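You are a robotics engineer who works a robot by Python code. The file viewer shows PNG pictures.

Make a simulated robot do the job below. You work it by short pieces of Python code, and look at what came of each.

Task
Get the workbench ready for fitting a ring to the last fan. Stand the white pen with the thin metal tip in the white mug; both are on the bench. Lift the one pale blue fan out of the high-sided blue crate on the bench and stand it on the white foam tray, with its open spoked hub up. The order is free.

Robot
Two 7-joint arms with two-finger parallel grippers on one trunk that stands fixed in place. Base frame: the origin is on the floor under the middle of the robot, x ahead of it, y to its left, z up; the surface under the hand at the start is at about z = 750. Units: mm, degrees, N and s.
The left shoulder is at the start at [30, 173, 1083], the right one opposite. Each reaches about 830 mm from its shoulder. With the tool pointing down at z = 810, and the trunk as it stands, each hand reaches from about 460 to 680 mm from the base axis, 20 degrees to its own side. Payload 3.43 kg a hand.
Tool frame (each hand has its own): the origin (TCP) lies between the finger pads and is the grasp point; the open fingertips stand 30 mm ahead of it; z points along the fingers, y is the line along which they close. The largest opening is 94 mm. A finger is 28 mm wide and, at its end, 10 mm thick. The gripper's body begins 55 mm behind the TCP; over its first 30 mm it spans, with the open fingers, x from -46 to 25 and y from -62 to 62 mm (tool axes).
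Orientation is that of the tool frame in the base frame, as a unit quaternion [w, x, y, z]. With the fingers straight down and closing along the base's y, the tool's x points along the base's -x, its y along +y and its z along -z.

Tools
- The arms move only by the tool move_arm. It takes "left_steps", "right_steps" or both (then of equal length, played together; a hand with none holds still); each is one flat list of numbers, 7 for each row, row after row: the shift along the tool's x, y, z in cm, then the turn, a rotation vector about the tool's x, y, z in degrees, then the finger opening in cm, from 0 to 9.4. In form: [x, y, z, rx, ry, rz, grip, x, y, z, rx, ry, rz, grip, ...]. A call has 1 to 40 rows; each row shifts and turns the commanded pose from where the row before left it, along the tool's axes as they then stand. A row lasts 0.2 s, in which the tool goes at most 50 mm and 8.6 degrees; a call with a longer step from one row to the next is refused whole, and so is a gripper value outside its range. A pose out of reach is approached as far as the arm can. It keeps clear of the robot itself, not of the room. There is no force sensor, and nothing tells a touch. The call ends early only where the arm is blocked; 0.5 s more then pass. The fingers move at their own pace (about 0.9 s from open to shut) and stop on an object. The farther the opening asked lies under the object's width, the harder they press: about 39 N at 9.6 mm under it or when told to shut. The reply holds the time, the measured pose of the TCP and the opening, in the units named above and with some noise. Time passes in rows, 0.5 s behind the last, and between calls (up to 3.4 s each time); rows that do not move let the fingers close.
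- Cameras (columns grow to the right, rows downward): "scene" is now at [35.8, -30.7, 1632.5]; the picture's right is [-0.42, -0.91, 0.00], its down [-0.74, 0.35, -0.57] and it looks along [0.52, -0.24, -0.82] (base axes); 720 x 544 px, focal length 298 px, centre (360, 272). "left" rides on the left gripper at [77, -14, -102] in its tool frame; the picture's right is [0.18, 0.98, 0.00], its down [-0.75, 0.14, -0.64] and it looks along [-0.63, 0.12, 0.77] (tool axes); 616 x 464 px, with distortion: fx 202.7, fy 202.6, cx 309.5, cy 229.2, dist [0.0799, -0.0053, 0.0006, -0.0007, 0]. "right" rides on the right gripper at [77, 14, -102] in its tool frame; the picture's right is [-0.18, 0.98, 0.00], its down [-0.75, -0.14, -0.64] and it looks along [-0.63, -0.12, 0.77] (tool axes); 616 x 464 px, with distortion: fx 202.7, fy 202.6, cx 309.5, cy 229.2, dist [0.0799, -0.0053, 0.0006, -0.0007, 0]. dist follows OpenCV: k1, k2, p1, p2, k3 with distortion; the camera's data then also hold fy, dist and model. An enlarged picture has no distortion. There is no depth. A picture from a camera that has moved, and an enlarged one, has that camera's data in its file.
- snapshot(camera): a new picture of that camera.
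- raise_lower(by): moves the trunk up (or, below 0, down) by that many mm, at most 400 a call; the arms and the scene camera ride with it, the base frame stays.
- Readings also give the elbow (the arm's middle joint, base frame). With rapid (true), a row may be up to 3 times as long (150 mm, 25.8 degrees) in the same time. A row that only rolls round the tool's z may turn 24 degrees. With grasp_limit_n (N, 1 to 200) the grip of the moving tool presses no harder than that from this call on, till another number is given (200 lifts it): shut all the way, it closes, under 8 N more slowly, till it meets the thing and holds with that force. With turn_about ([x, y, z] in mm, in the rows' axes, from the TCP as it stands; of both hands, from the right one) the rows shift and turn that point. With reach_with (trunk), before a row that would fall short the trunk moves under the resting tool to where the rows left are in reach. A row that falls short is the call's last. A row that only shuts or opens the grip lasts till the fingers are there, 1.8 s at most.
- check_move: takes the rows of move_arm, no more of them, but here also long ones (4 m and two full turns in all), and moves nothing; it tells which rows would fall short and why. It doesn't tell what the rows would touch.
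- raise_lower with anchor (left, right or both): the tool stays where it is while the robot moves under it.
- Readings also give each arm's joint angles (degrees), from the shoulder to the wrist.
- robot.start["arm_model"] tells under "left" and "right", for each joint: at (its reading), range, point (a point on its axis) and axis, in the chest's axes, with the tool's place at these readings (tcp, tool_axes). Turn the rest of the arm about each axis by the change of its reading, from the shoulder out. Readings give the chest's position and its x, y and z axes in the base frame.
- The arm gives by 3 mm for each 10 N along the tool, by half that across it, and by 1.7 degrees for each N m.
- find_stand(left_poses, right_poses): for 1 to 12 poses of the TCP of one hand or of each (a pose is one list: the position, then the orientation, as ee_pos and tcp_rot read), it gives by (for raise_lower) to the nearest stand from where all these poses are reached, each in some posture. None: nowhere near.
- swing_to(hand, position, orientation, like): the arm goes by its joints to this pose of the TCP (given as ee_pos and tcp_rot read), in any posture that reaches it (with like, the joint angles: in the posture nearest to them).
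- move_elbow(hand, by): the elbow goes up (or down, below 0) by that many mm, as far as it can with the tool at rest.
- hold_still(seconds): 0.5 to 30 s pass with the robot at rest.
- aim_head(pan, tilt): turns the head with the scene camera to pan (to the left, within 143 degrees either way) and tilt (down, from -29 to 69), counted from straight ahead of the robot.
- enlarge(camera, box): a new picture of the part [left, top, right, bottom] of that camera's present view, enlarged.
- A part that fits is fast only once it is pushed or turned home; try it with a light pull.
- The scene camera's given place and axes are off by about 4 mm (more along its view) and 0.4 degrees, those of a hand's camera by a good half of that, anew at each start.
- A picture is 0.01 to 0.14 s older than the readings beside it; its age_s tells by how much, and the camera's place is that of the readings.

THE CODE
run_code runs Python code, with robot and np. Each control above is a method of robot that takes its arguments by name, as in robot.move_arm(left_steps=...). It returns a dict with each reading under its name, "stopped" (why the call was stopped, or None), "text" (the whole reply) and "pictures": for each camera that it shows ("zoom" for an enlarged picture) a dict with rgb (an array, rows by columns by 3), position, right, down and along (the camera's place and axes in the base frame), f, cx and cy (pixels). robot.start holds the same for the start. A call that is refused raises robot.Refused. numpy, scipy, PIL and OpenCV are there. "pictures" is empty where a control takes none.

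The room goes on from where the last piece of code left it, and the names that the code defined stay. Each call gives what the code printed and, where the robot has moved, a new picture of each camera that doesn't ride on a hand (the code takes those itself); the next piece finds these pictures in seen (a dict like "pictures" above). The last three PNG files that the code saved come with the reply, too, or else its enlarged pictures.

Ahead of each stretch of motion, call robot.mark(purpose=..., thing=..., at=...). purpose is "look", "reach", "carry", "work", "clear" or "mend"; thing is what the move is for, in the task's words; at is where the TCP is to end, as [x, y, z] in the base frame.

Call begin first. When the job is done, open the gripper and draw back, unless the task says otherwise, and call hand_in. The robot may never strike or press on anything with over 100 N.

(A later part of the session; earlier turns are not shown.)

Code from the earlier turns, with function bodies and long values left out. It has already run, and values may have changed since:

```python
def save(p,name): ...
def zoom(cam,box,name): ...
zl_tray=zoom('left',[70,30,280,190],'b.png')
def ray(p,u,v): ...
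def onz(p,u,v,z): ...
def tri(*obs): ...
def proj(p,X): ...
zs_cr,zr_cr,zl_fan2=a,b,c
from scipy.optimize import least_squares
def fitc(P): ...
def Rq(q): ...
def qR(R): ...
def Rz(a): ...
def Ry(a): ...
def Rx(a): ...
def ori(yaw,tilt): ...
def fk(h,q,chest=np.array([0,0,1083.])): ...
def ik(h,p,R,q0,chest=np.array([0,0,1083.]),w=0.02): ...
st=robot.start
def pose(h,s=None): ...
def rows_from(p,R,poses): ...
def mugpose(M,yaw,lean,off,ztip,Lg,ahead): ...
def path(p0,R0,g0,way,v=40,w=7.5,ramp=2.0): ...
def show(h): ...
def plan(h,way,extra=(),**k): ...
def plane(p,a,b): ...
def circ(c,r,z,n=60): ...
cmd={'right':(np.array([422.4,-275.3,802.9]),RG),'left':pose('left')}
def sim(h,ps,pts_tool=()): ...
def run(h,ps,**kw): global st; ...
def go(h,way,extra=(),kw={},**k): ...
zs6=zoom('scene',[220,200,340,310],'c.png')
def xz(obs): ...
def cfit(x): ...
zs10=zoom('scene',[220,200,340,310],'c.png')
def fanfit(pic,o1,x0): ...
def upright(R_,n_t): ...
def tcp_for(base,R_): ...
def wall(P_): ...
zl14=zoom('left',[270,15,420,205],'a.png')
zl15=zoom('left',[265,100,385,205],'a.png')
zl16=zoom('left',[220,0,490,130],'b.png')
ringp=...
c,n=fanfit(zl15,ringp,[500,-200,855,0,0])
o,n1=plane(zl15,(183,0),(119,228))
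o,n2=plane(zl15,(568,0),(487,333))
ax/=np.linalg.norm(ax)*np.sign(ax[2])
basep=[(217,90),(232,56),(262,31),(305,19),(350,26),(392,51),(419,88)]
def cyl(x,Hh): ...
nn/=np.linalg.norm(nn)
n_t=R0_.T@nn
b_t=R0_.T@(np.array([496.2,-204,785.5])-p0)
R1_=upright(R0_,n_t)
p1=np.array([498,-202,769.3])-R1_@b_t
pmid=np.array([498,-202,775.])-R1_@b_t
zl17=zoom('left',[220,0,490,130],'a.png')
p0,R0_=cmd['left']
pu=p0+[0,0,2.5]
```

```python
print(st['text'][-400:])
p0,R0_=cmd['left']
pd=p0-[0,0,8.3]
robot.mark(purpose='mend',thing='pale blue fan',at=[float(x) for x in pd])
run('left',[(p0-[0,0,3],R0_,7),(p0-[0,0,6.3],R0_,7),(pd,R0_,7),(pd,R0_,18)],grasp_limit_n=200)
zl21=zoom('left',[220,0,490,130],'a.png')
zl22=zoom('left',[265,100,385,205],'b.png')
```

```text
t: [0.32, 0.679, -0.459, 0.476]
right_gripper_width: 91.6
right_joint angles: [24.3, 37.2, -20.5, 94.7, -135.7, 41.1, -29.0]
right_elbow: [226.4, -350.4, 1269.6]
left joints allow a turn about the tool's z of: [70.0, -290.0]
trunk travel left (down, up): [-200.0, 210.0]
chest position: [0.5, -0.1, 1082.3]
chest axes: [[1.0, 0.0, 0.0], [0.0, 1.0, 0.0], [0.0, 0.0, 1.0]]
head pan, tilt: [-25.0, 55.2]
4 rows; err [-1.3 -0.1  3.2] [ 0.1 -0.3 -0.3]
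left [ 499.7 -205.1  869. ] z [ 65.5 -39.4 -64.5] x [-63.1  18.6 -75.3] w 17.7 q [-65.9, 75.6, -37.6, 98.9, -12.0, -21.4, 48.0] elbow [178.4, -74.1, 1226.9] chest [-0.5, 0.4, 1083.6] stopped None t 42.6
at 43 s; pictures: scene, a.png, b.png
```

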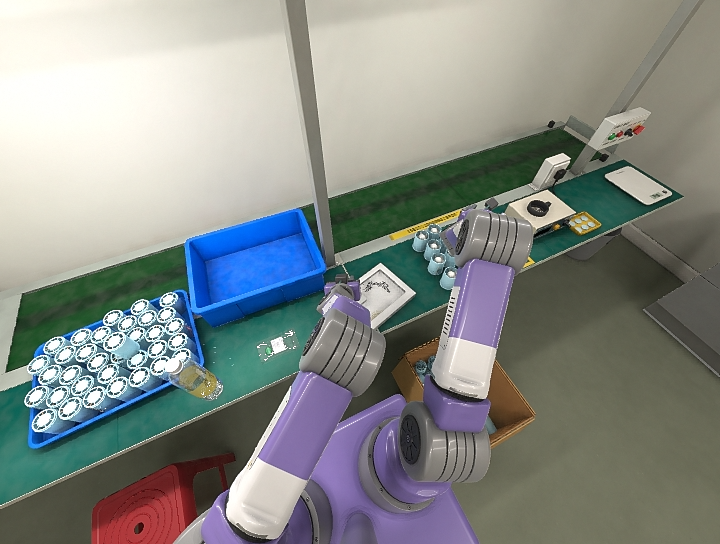

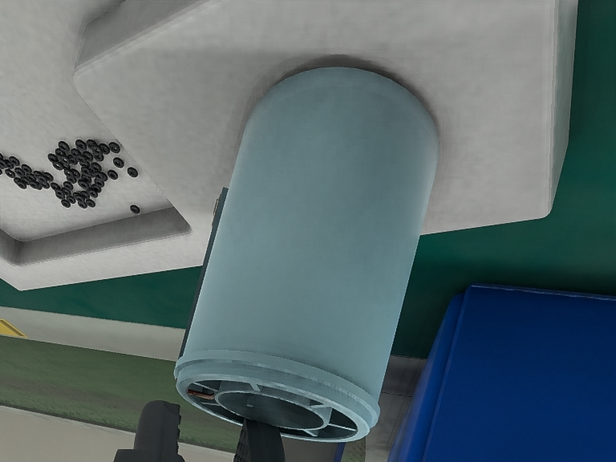

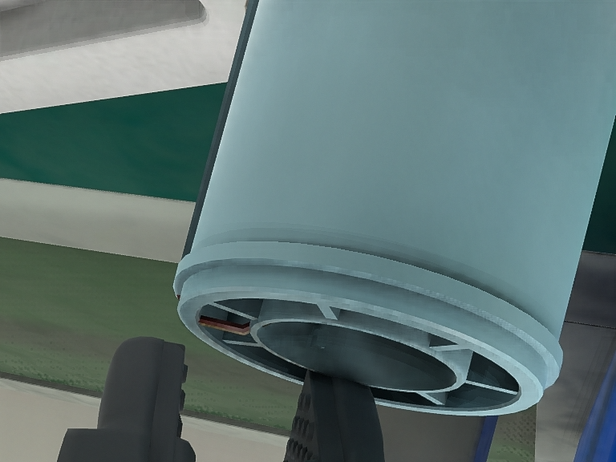

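```python
zl23=zoom('left',[295,155,350,200],'a.png')
ringp=[(178,308),(192,334),(222,356),(260,371),(300,385),(385,405),(440,414),(490,415),(522,410),(540,393),(525,369),(480,343),(420,318),(350,300),(280,289),(230,287),(192,293)]
c,n=fanfit(zl22,ringp,[500,-195,840,0,0])
o,n1=plane(zl22,(259,2),(191,250));o,n2=plane(zl22,(615,112),(560,343))
ax=np.cross(n1,n2);ax/=np.linalg.norm(ax)*np.sign(ax[2]);print('axis by sides',ax*100,'by ring',n*100,(c-o)@n1,(c-o)@n2)
print('base on tray',fitc([onz(zl21,u,v,771) for u,v in [(248,118),(268,90),(300,72),(335,67),(380,75),(415,98),(436,132)]]))
print('base before ',fitc([onz(zl17,u,v,771) for u,v in [(212,115),(230,85),(260,65),(295,59),(340,69),(375,93),(396,130)]]))
print('tray c4',onz(zl21,547,218,770.5),onz(zl17,546,222,770.5))
p,R=pose('left');print([(p+R@[x,y,30],((p+R@[x,y,30]-c)@n).round(1),np.linalg.norm((p+R@[x,y,30]-c)[:2]).round(1)) for x in (14,) for y in (-19,-9,9,19)])
```

```text
[ 500.9 -194.4  842.2    2.2    0.2] 0.89 tilt 2.2 base [ 498.4 -194.6  777.3]
axis by sides [-4.1  2.4 99.9] by ring [ 3.8  0.3 99.9] -25.14272636270908 26.08601337882205
base on tray (array([ 503.7, -195.4]), np.float64(25.910899693119312), np.float64(0.09339135876070515))
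base before  (array([ 498.9, -203.5]), np.float64(24.914837843117265), np.float64(0.1665779914015495))
tray c4 [ 521.9 -139.4  770.5] [ 521.5 -139.3  770.5]
[(array([ 502.6, -231.4,  841.5]), np.float64(-0.8), np.float64(37.1)), (array([ 506.8, -222.4,  840.2]), np.float64(-1.9), np.float64(28.6)), (array([ 514.3, -206.2,  838. ]), np.float64(-3.8), np.float64(17.8)), (array([ 518.4, -197.2,  836.7]), np.float64(-4.9), np.float64(17.8))]
at 43 s; pictures: a.png
```

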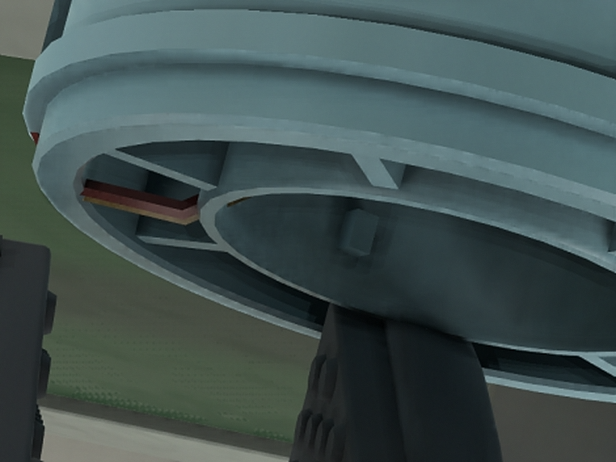

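```python
p0,R0_=cmd['left']
run('left',[(p0+[0,0,dz],R0_,18) for dz in (1.5,4,7,9.5,11)])
zl24=zoom('left',[220,0,490,130],'a.png')
zl25=zoom('left',[265,100,385,205],'b.png')
```

```text
5 rows; err [ 0.   0.6 -0.5] [-0.1  0.2 -0. ]
left [ 501.  -204.4  876.3] z [ 65.1 -38.9 -65.2] x [-63.4  19.3 -74.8] w 17.8 q [-65.8, 74.1, -37.4, 99.3, -12.8, -19.9, 47.6] elbow [180.7, -67.4, 1237.5] chest [-0.3, 0.8, 1084.1] stopped None t 44.0
at 44 s; pictures: scene, a.png, b.png
```

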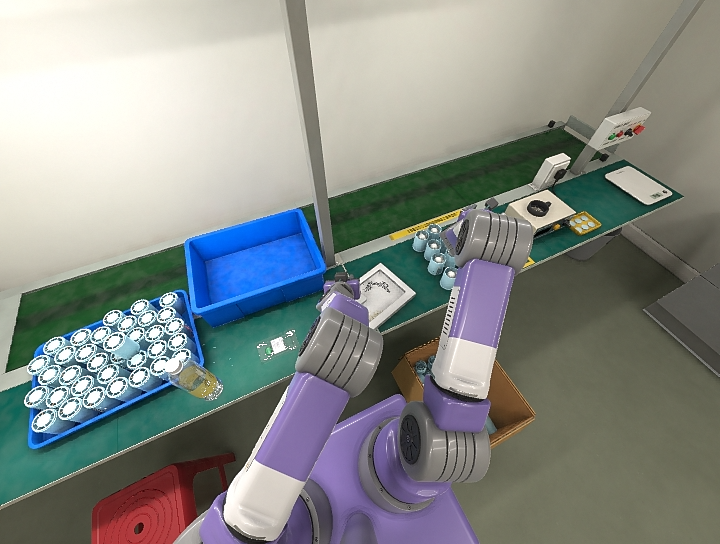

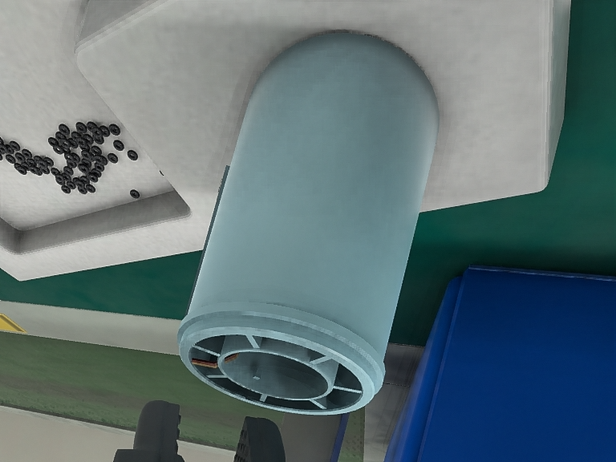

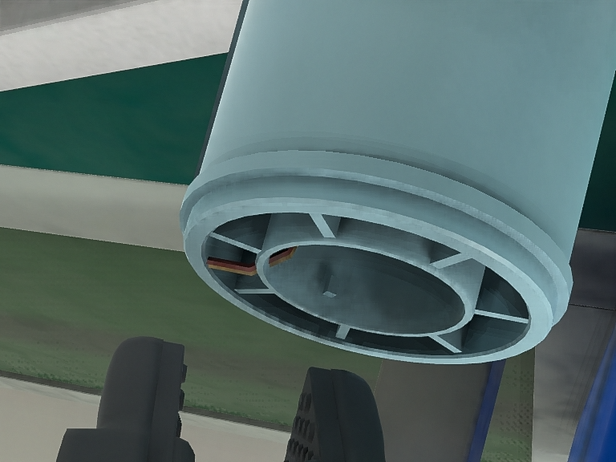

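```python
p0,R0_=cmd['left']
end=np.array([450,-120,995.])
robot.mark(purpose='clear',thing='pale blue fan',at=[float(x) for x in end])
go('left',[(p0+[-6,4,32],R0_,45),(p0+[-28,40,88],R0_,94),(end,R0_,94)],v=30,ramp=2.5)
L9=robot.snapshot(camera='left')['pictures']['left'];save(L9,'a.png')
zs20=zoom('scene',[170,180,440,380],'b.png')
zr20=zoom('right',[220,120,400,290],'c.png')
```

```text
8 rows; err [-1.3  1.5 -0.6] [ 0.   0.  -0.1]
left [ 448.7 -118.5  994.4] z [ 65.2 -39.1 -65. ] x [-63.3  19.  -75. ] w 93.5 q [-72.5, 46.6, -43.0, 123.4, -19.0, -18.7, 40.4] elbow [128.6, 24.0, 1355.2] chest [-0.3, 0.8, 1084.1] stopped None t 45.9
at 46 s; pictures: scene, a.png, b.png, c.png
```

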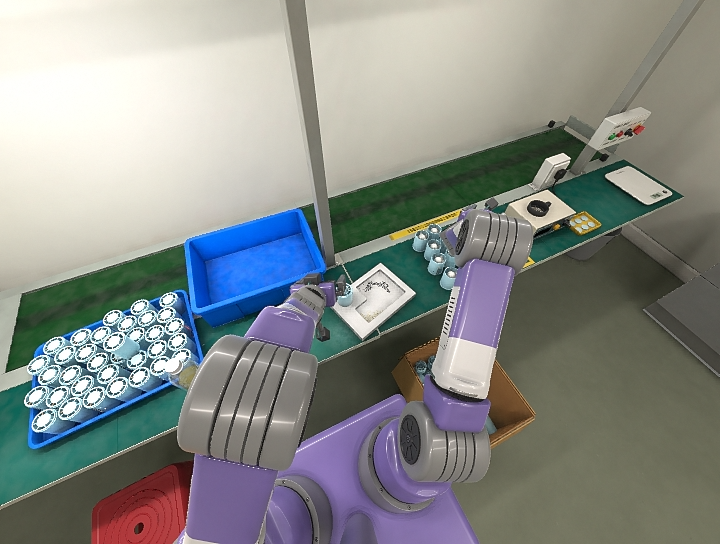

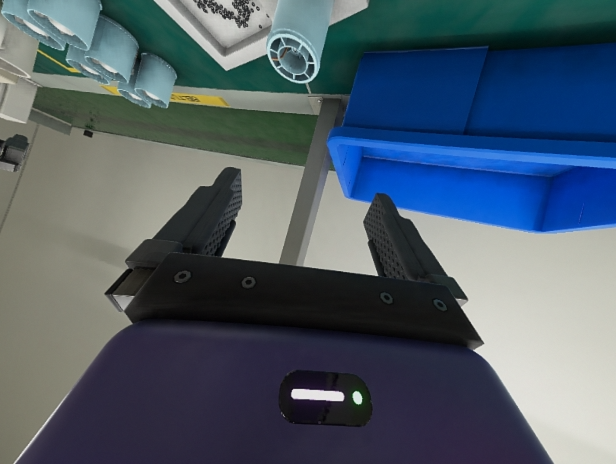

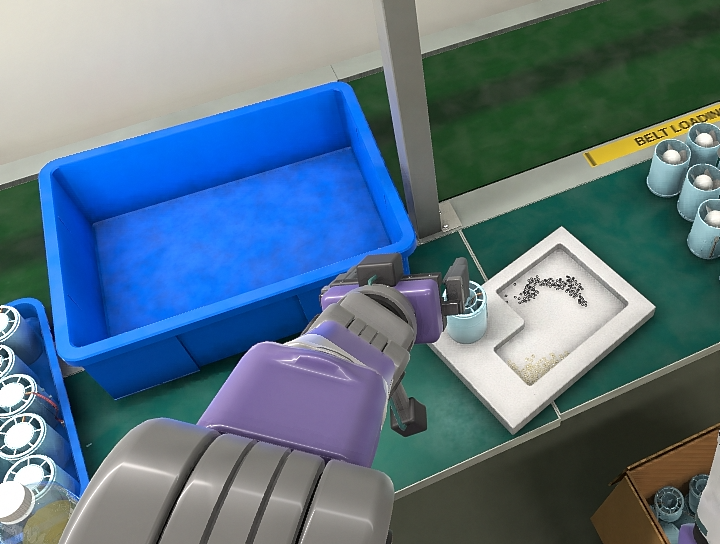

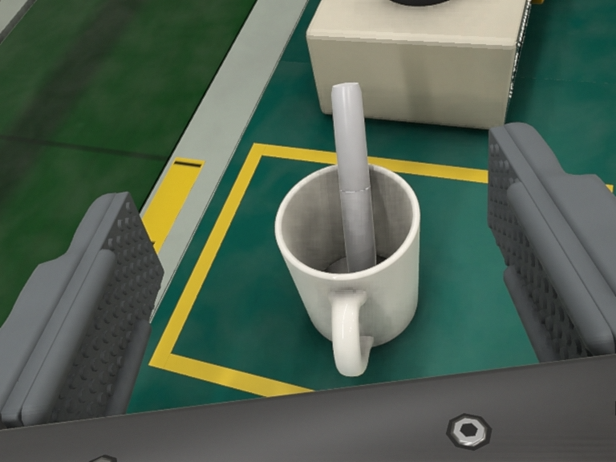

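```python
print('crate right corner before/after',onz(zs6,570,412,752),onz(zs10,580,438,752))
print('crate far left rim before/after',onz(zs_cr,113,176,868),onz(zs20,42,168,868))
print('crate near left base now',onz(zs20,115,399,752))
b,r_,e=fitc([onz(zl24,u,v,771) for u,v in [(250,95),(270,62),(300,38),(338,29),(385,38),(420,68),(438,110)]]);print('fan base',b,r_)
u_=np.array([0.963,0.27]);v_=np.array([0.275,-0.961]);print('tray coords',(b-[357,-185])@u_,(b-[357,-185])@v_)
zf=zoom('scene',[320,270,375,325],'a.png')
zg=zoom('left',[220,0,380,100],'b.png')
```

```text
crate right corner before/after [ 601.4 -149.8  752. ] [ 578.2 -148.5  752. ]
crate far left rim before/after [882.2 233.2 868. ] [881.3 222.5 868. ]
crate near left base now [593.1 225.6 752. ]
fan base [ 501.4 -195.7] 24.819444158368455
tray coords 136.15836437984493 49.97775997794866
at 46 s; pictures: a.png, b.png
```

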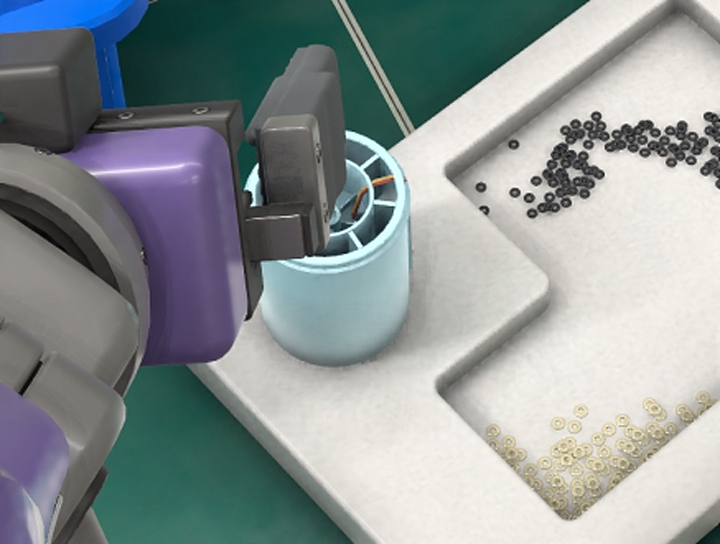

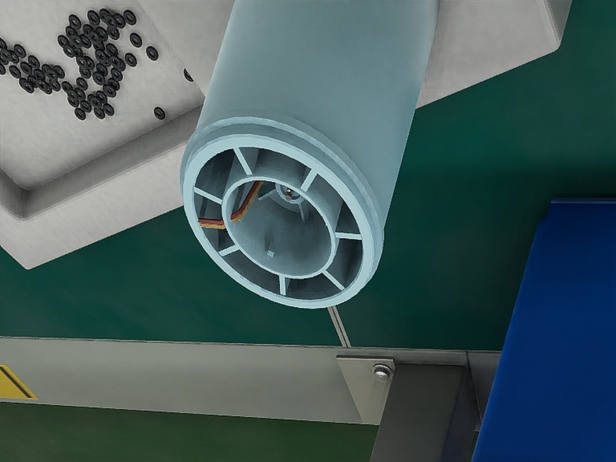

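Request:
hand_in()

```text
Handed in.
```

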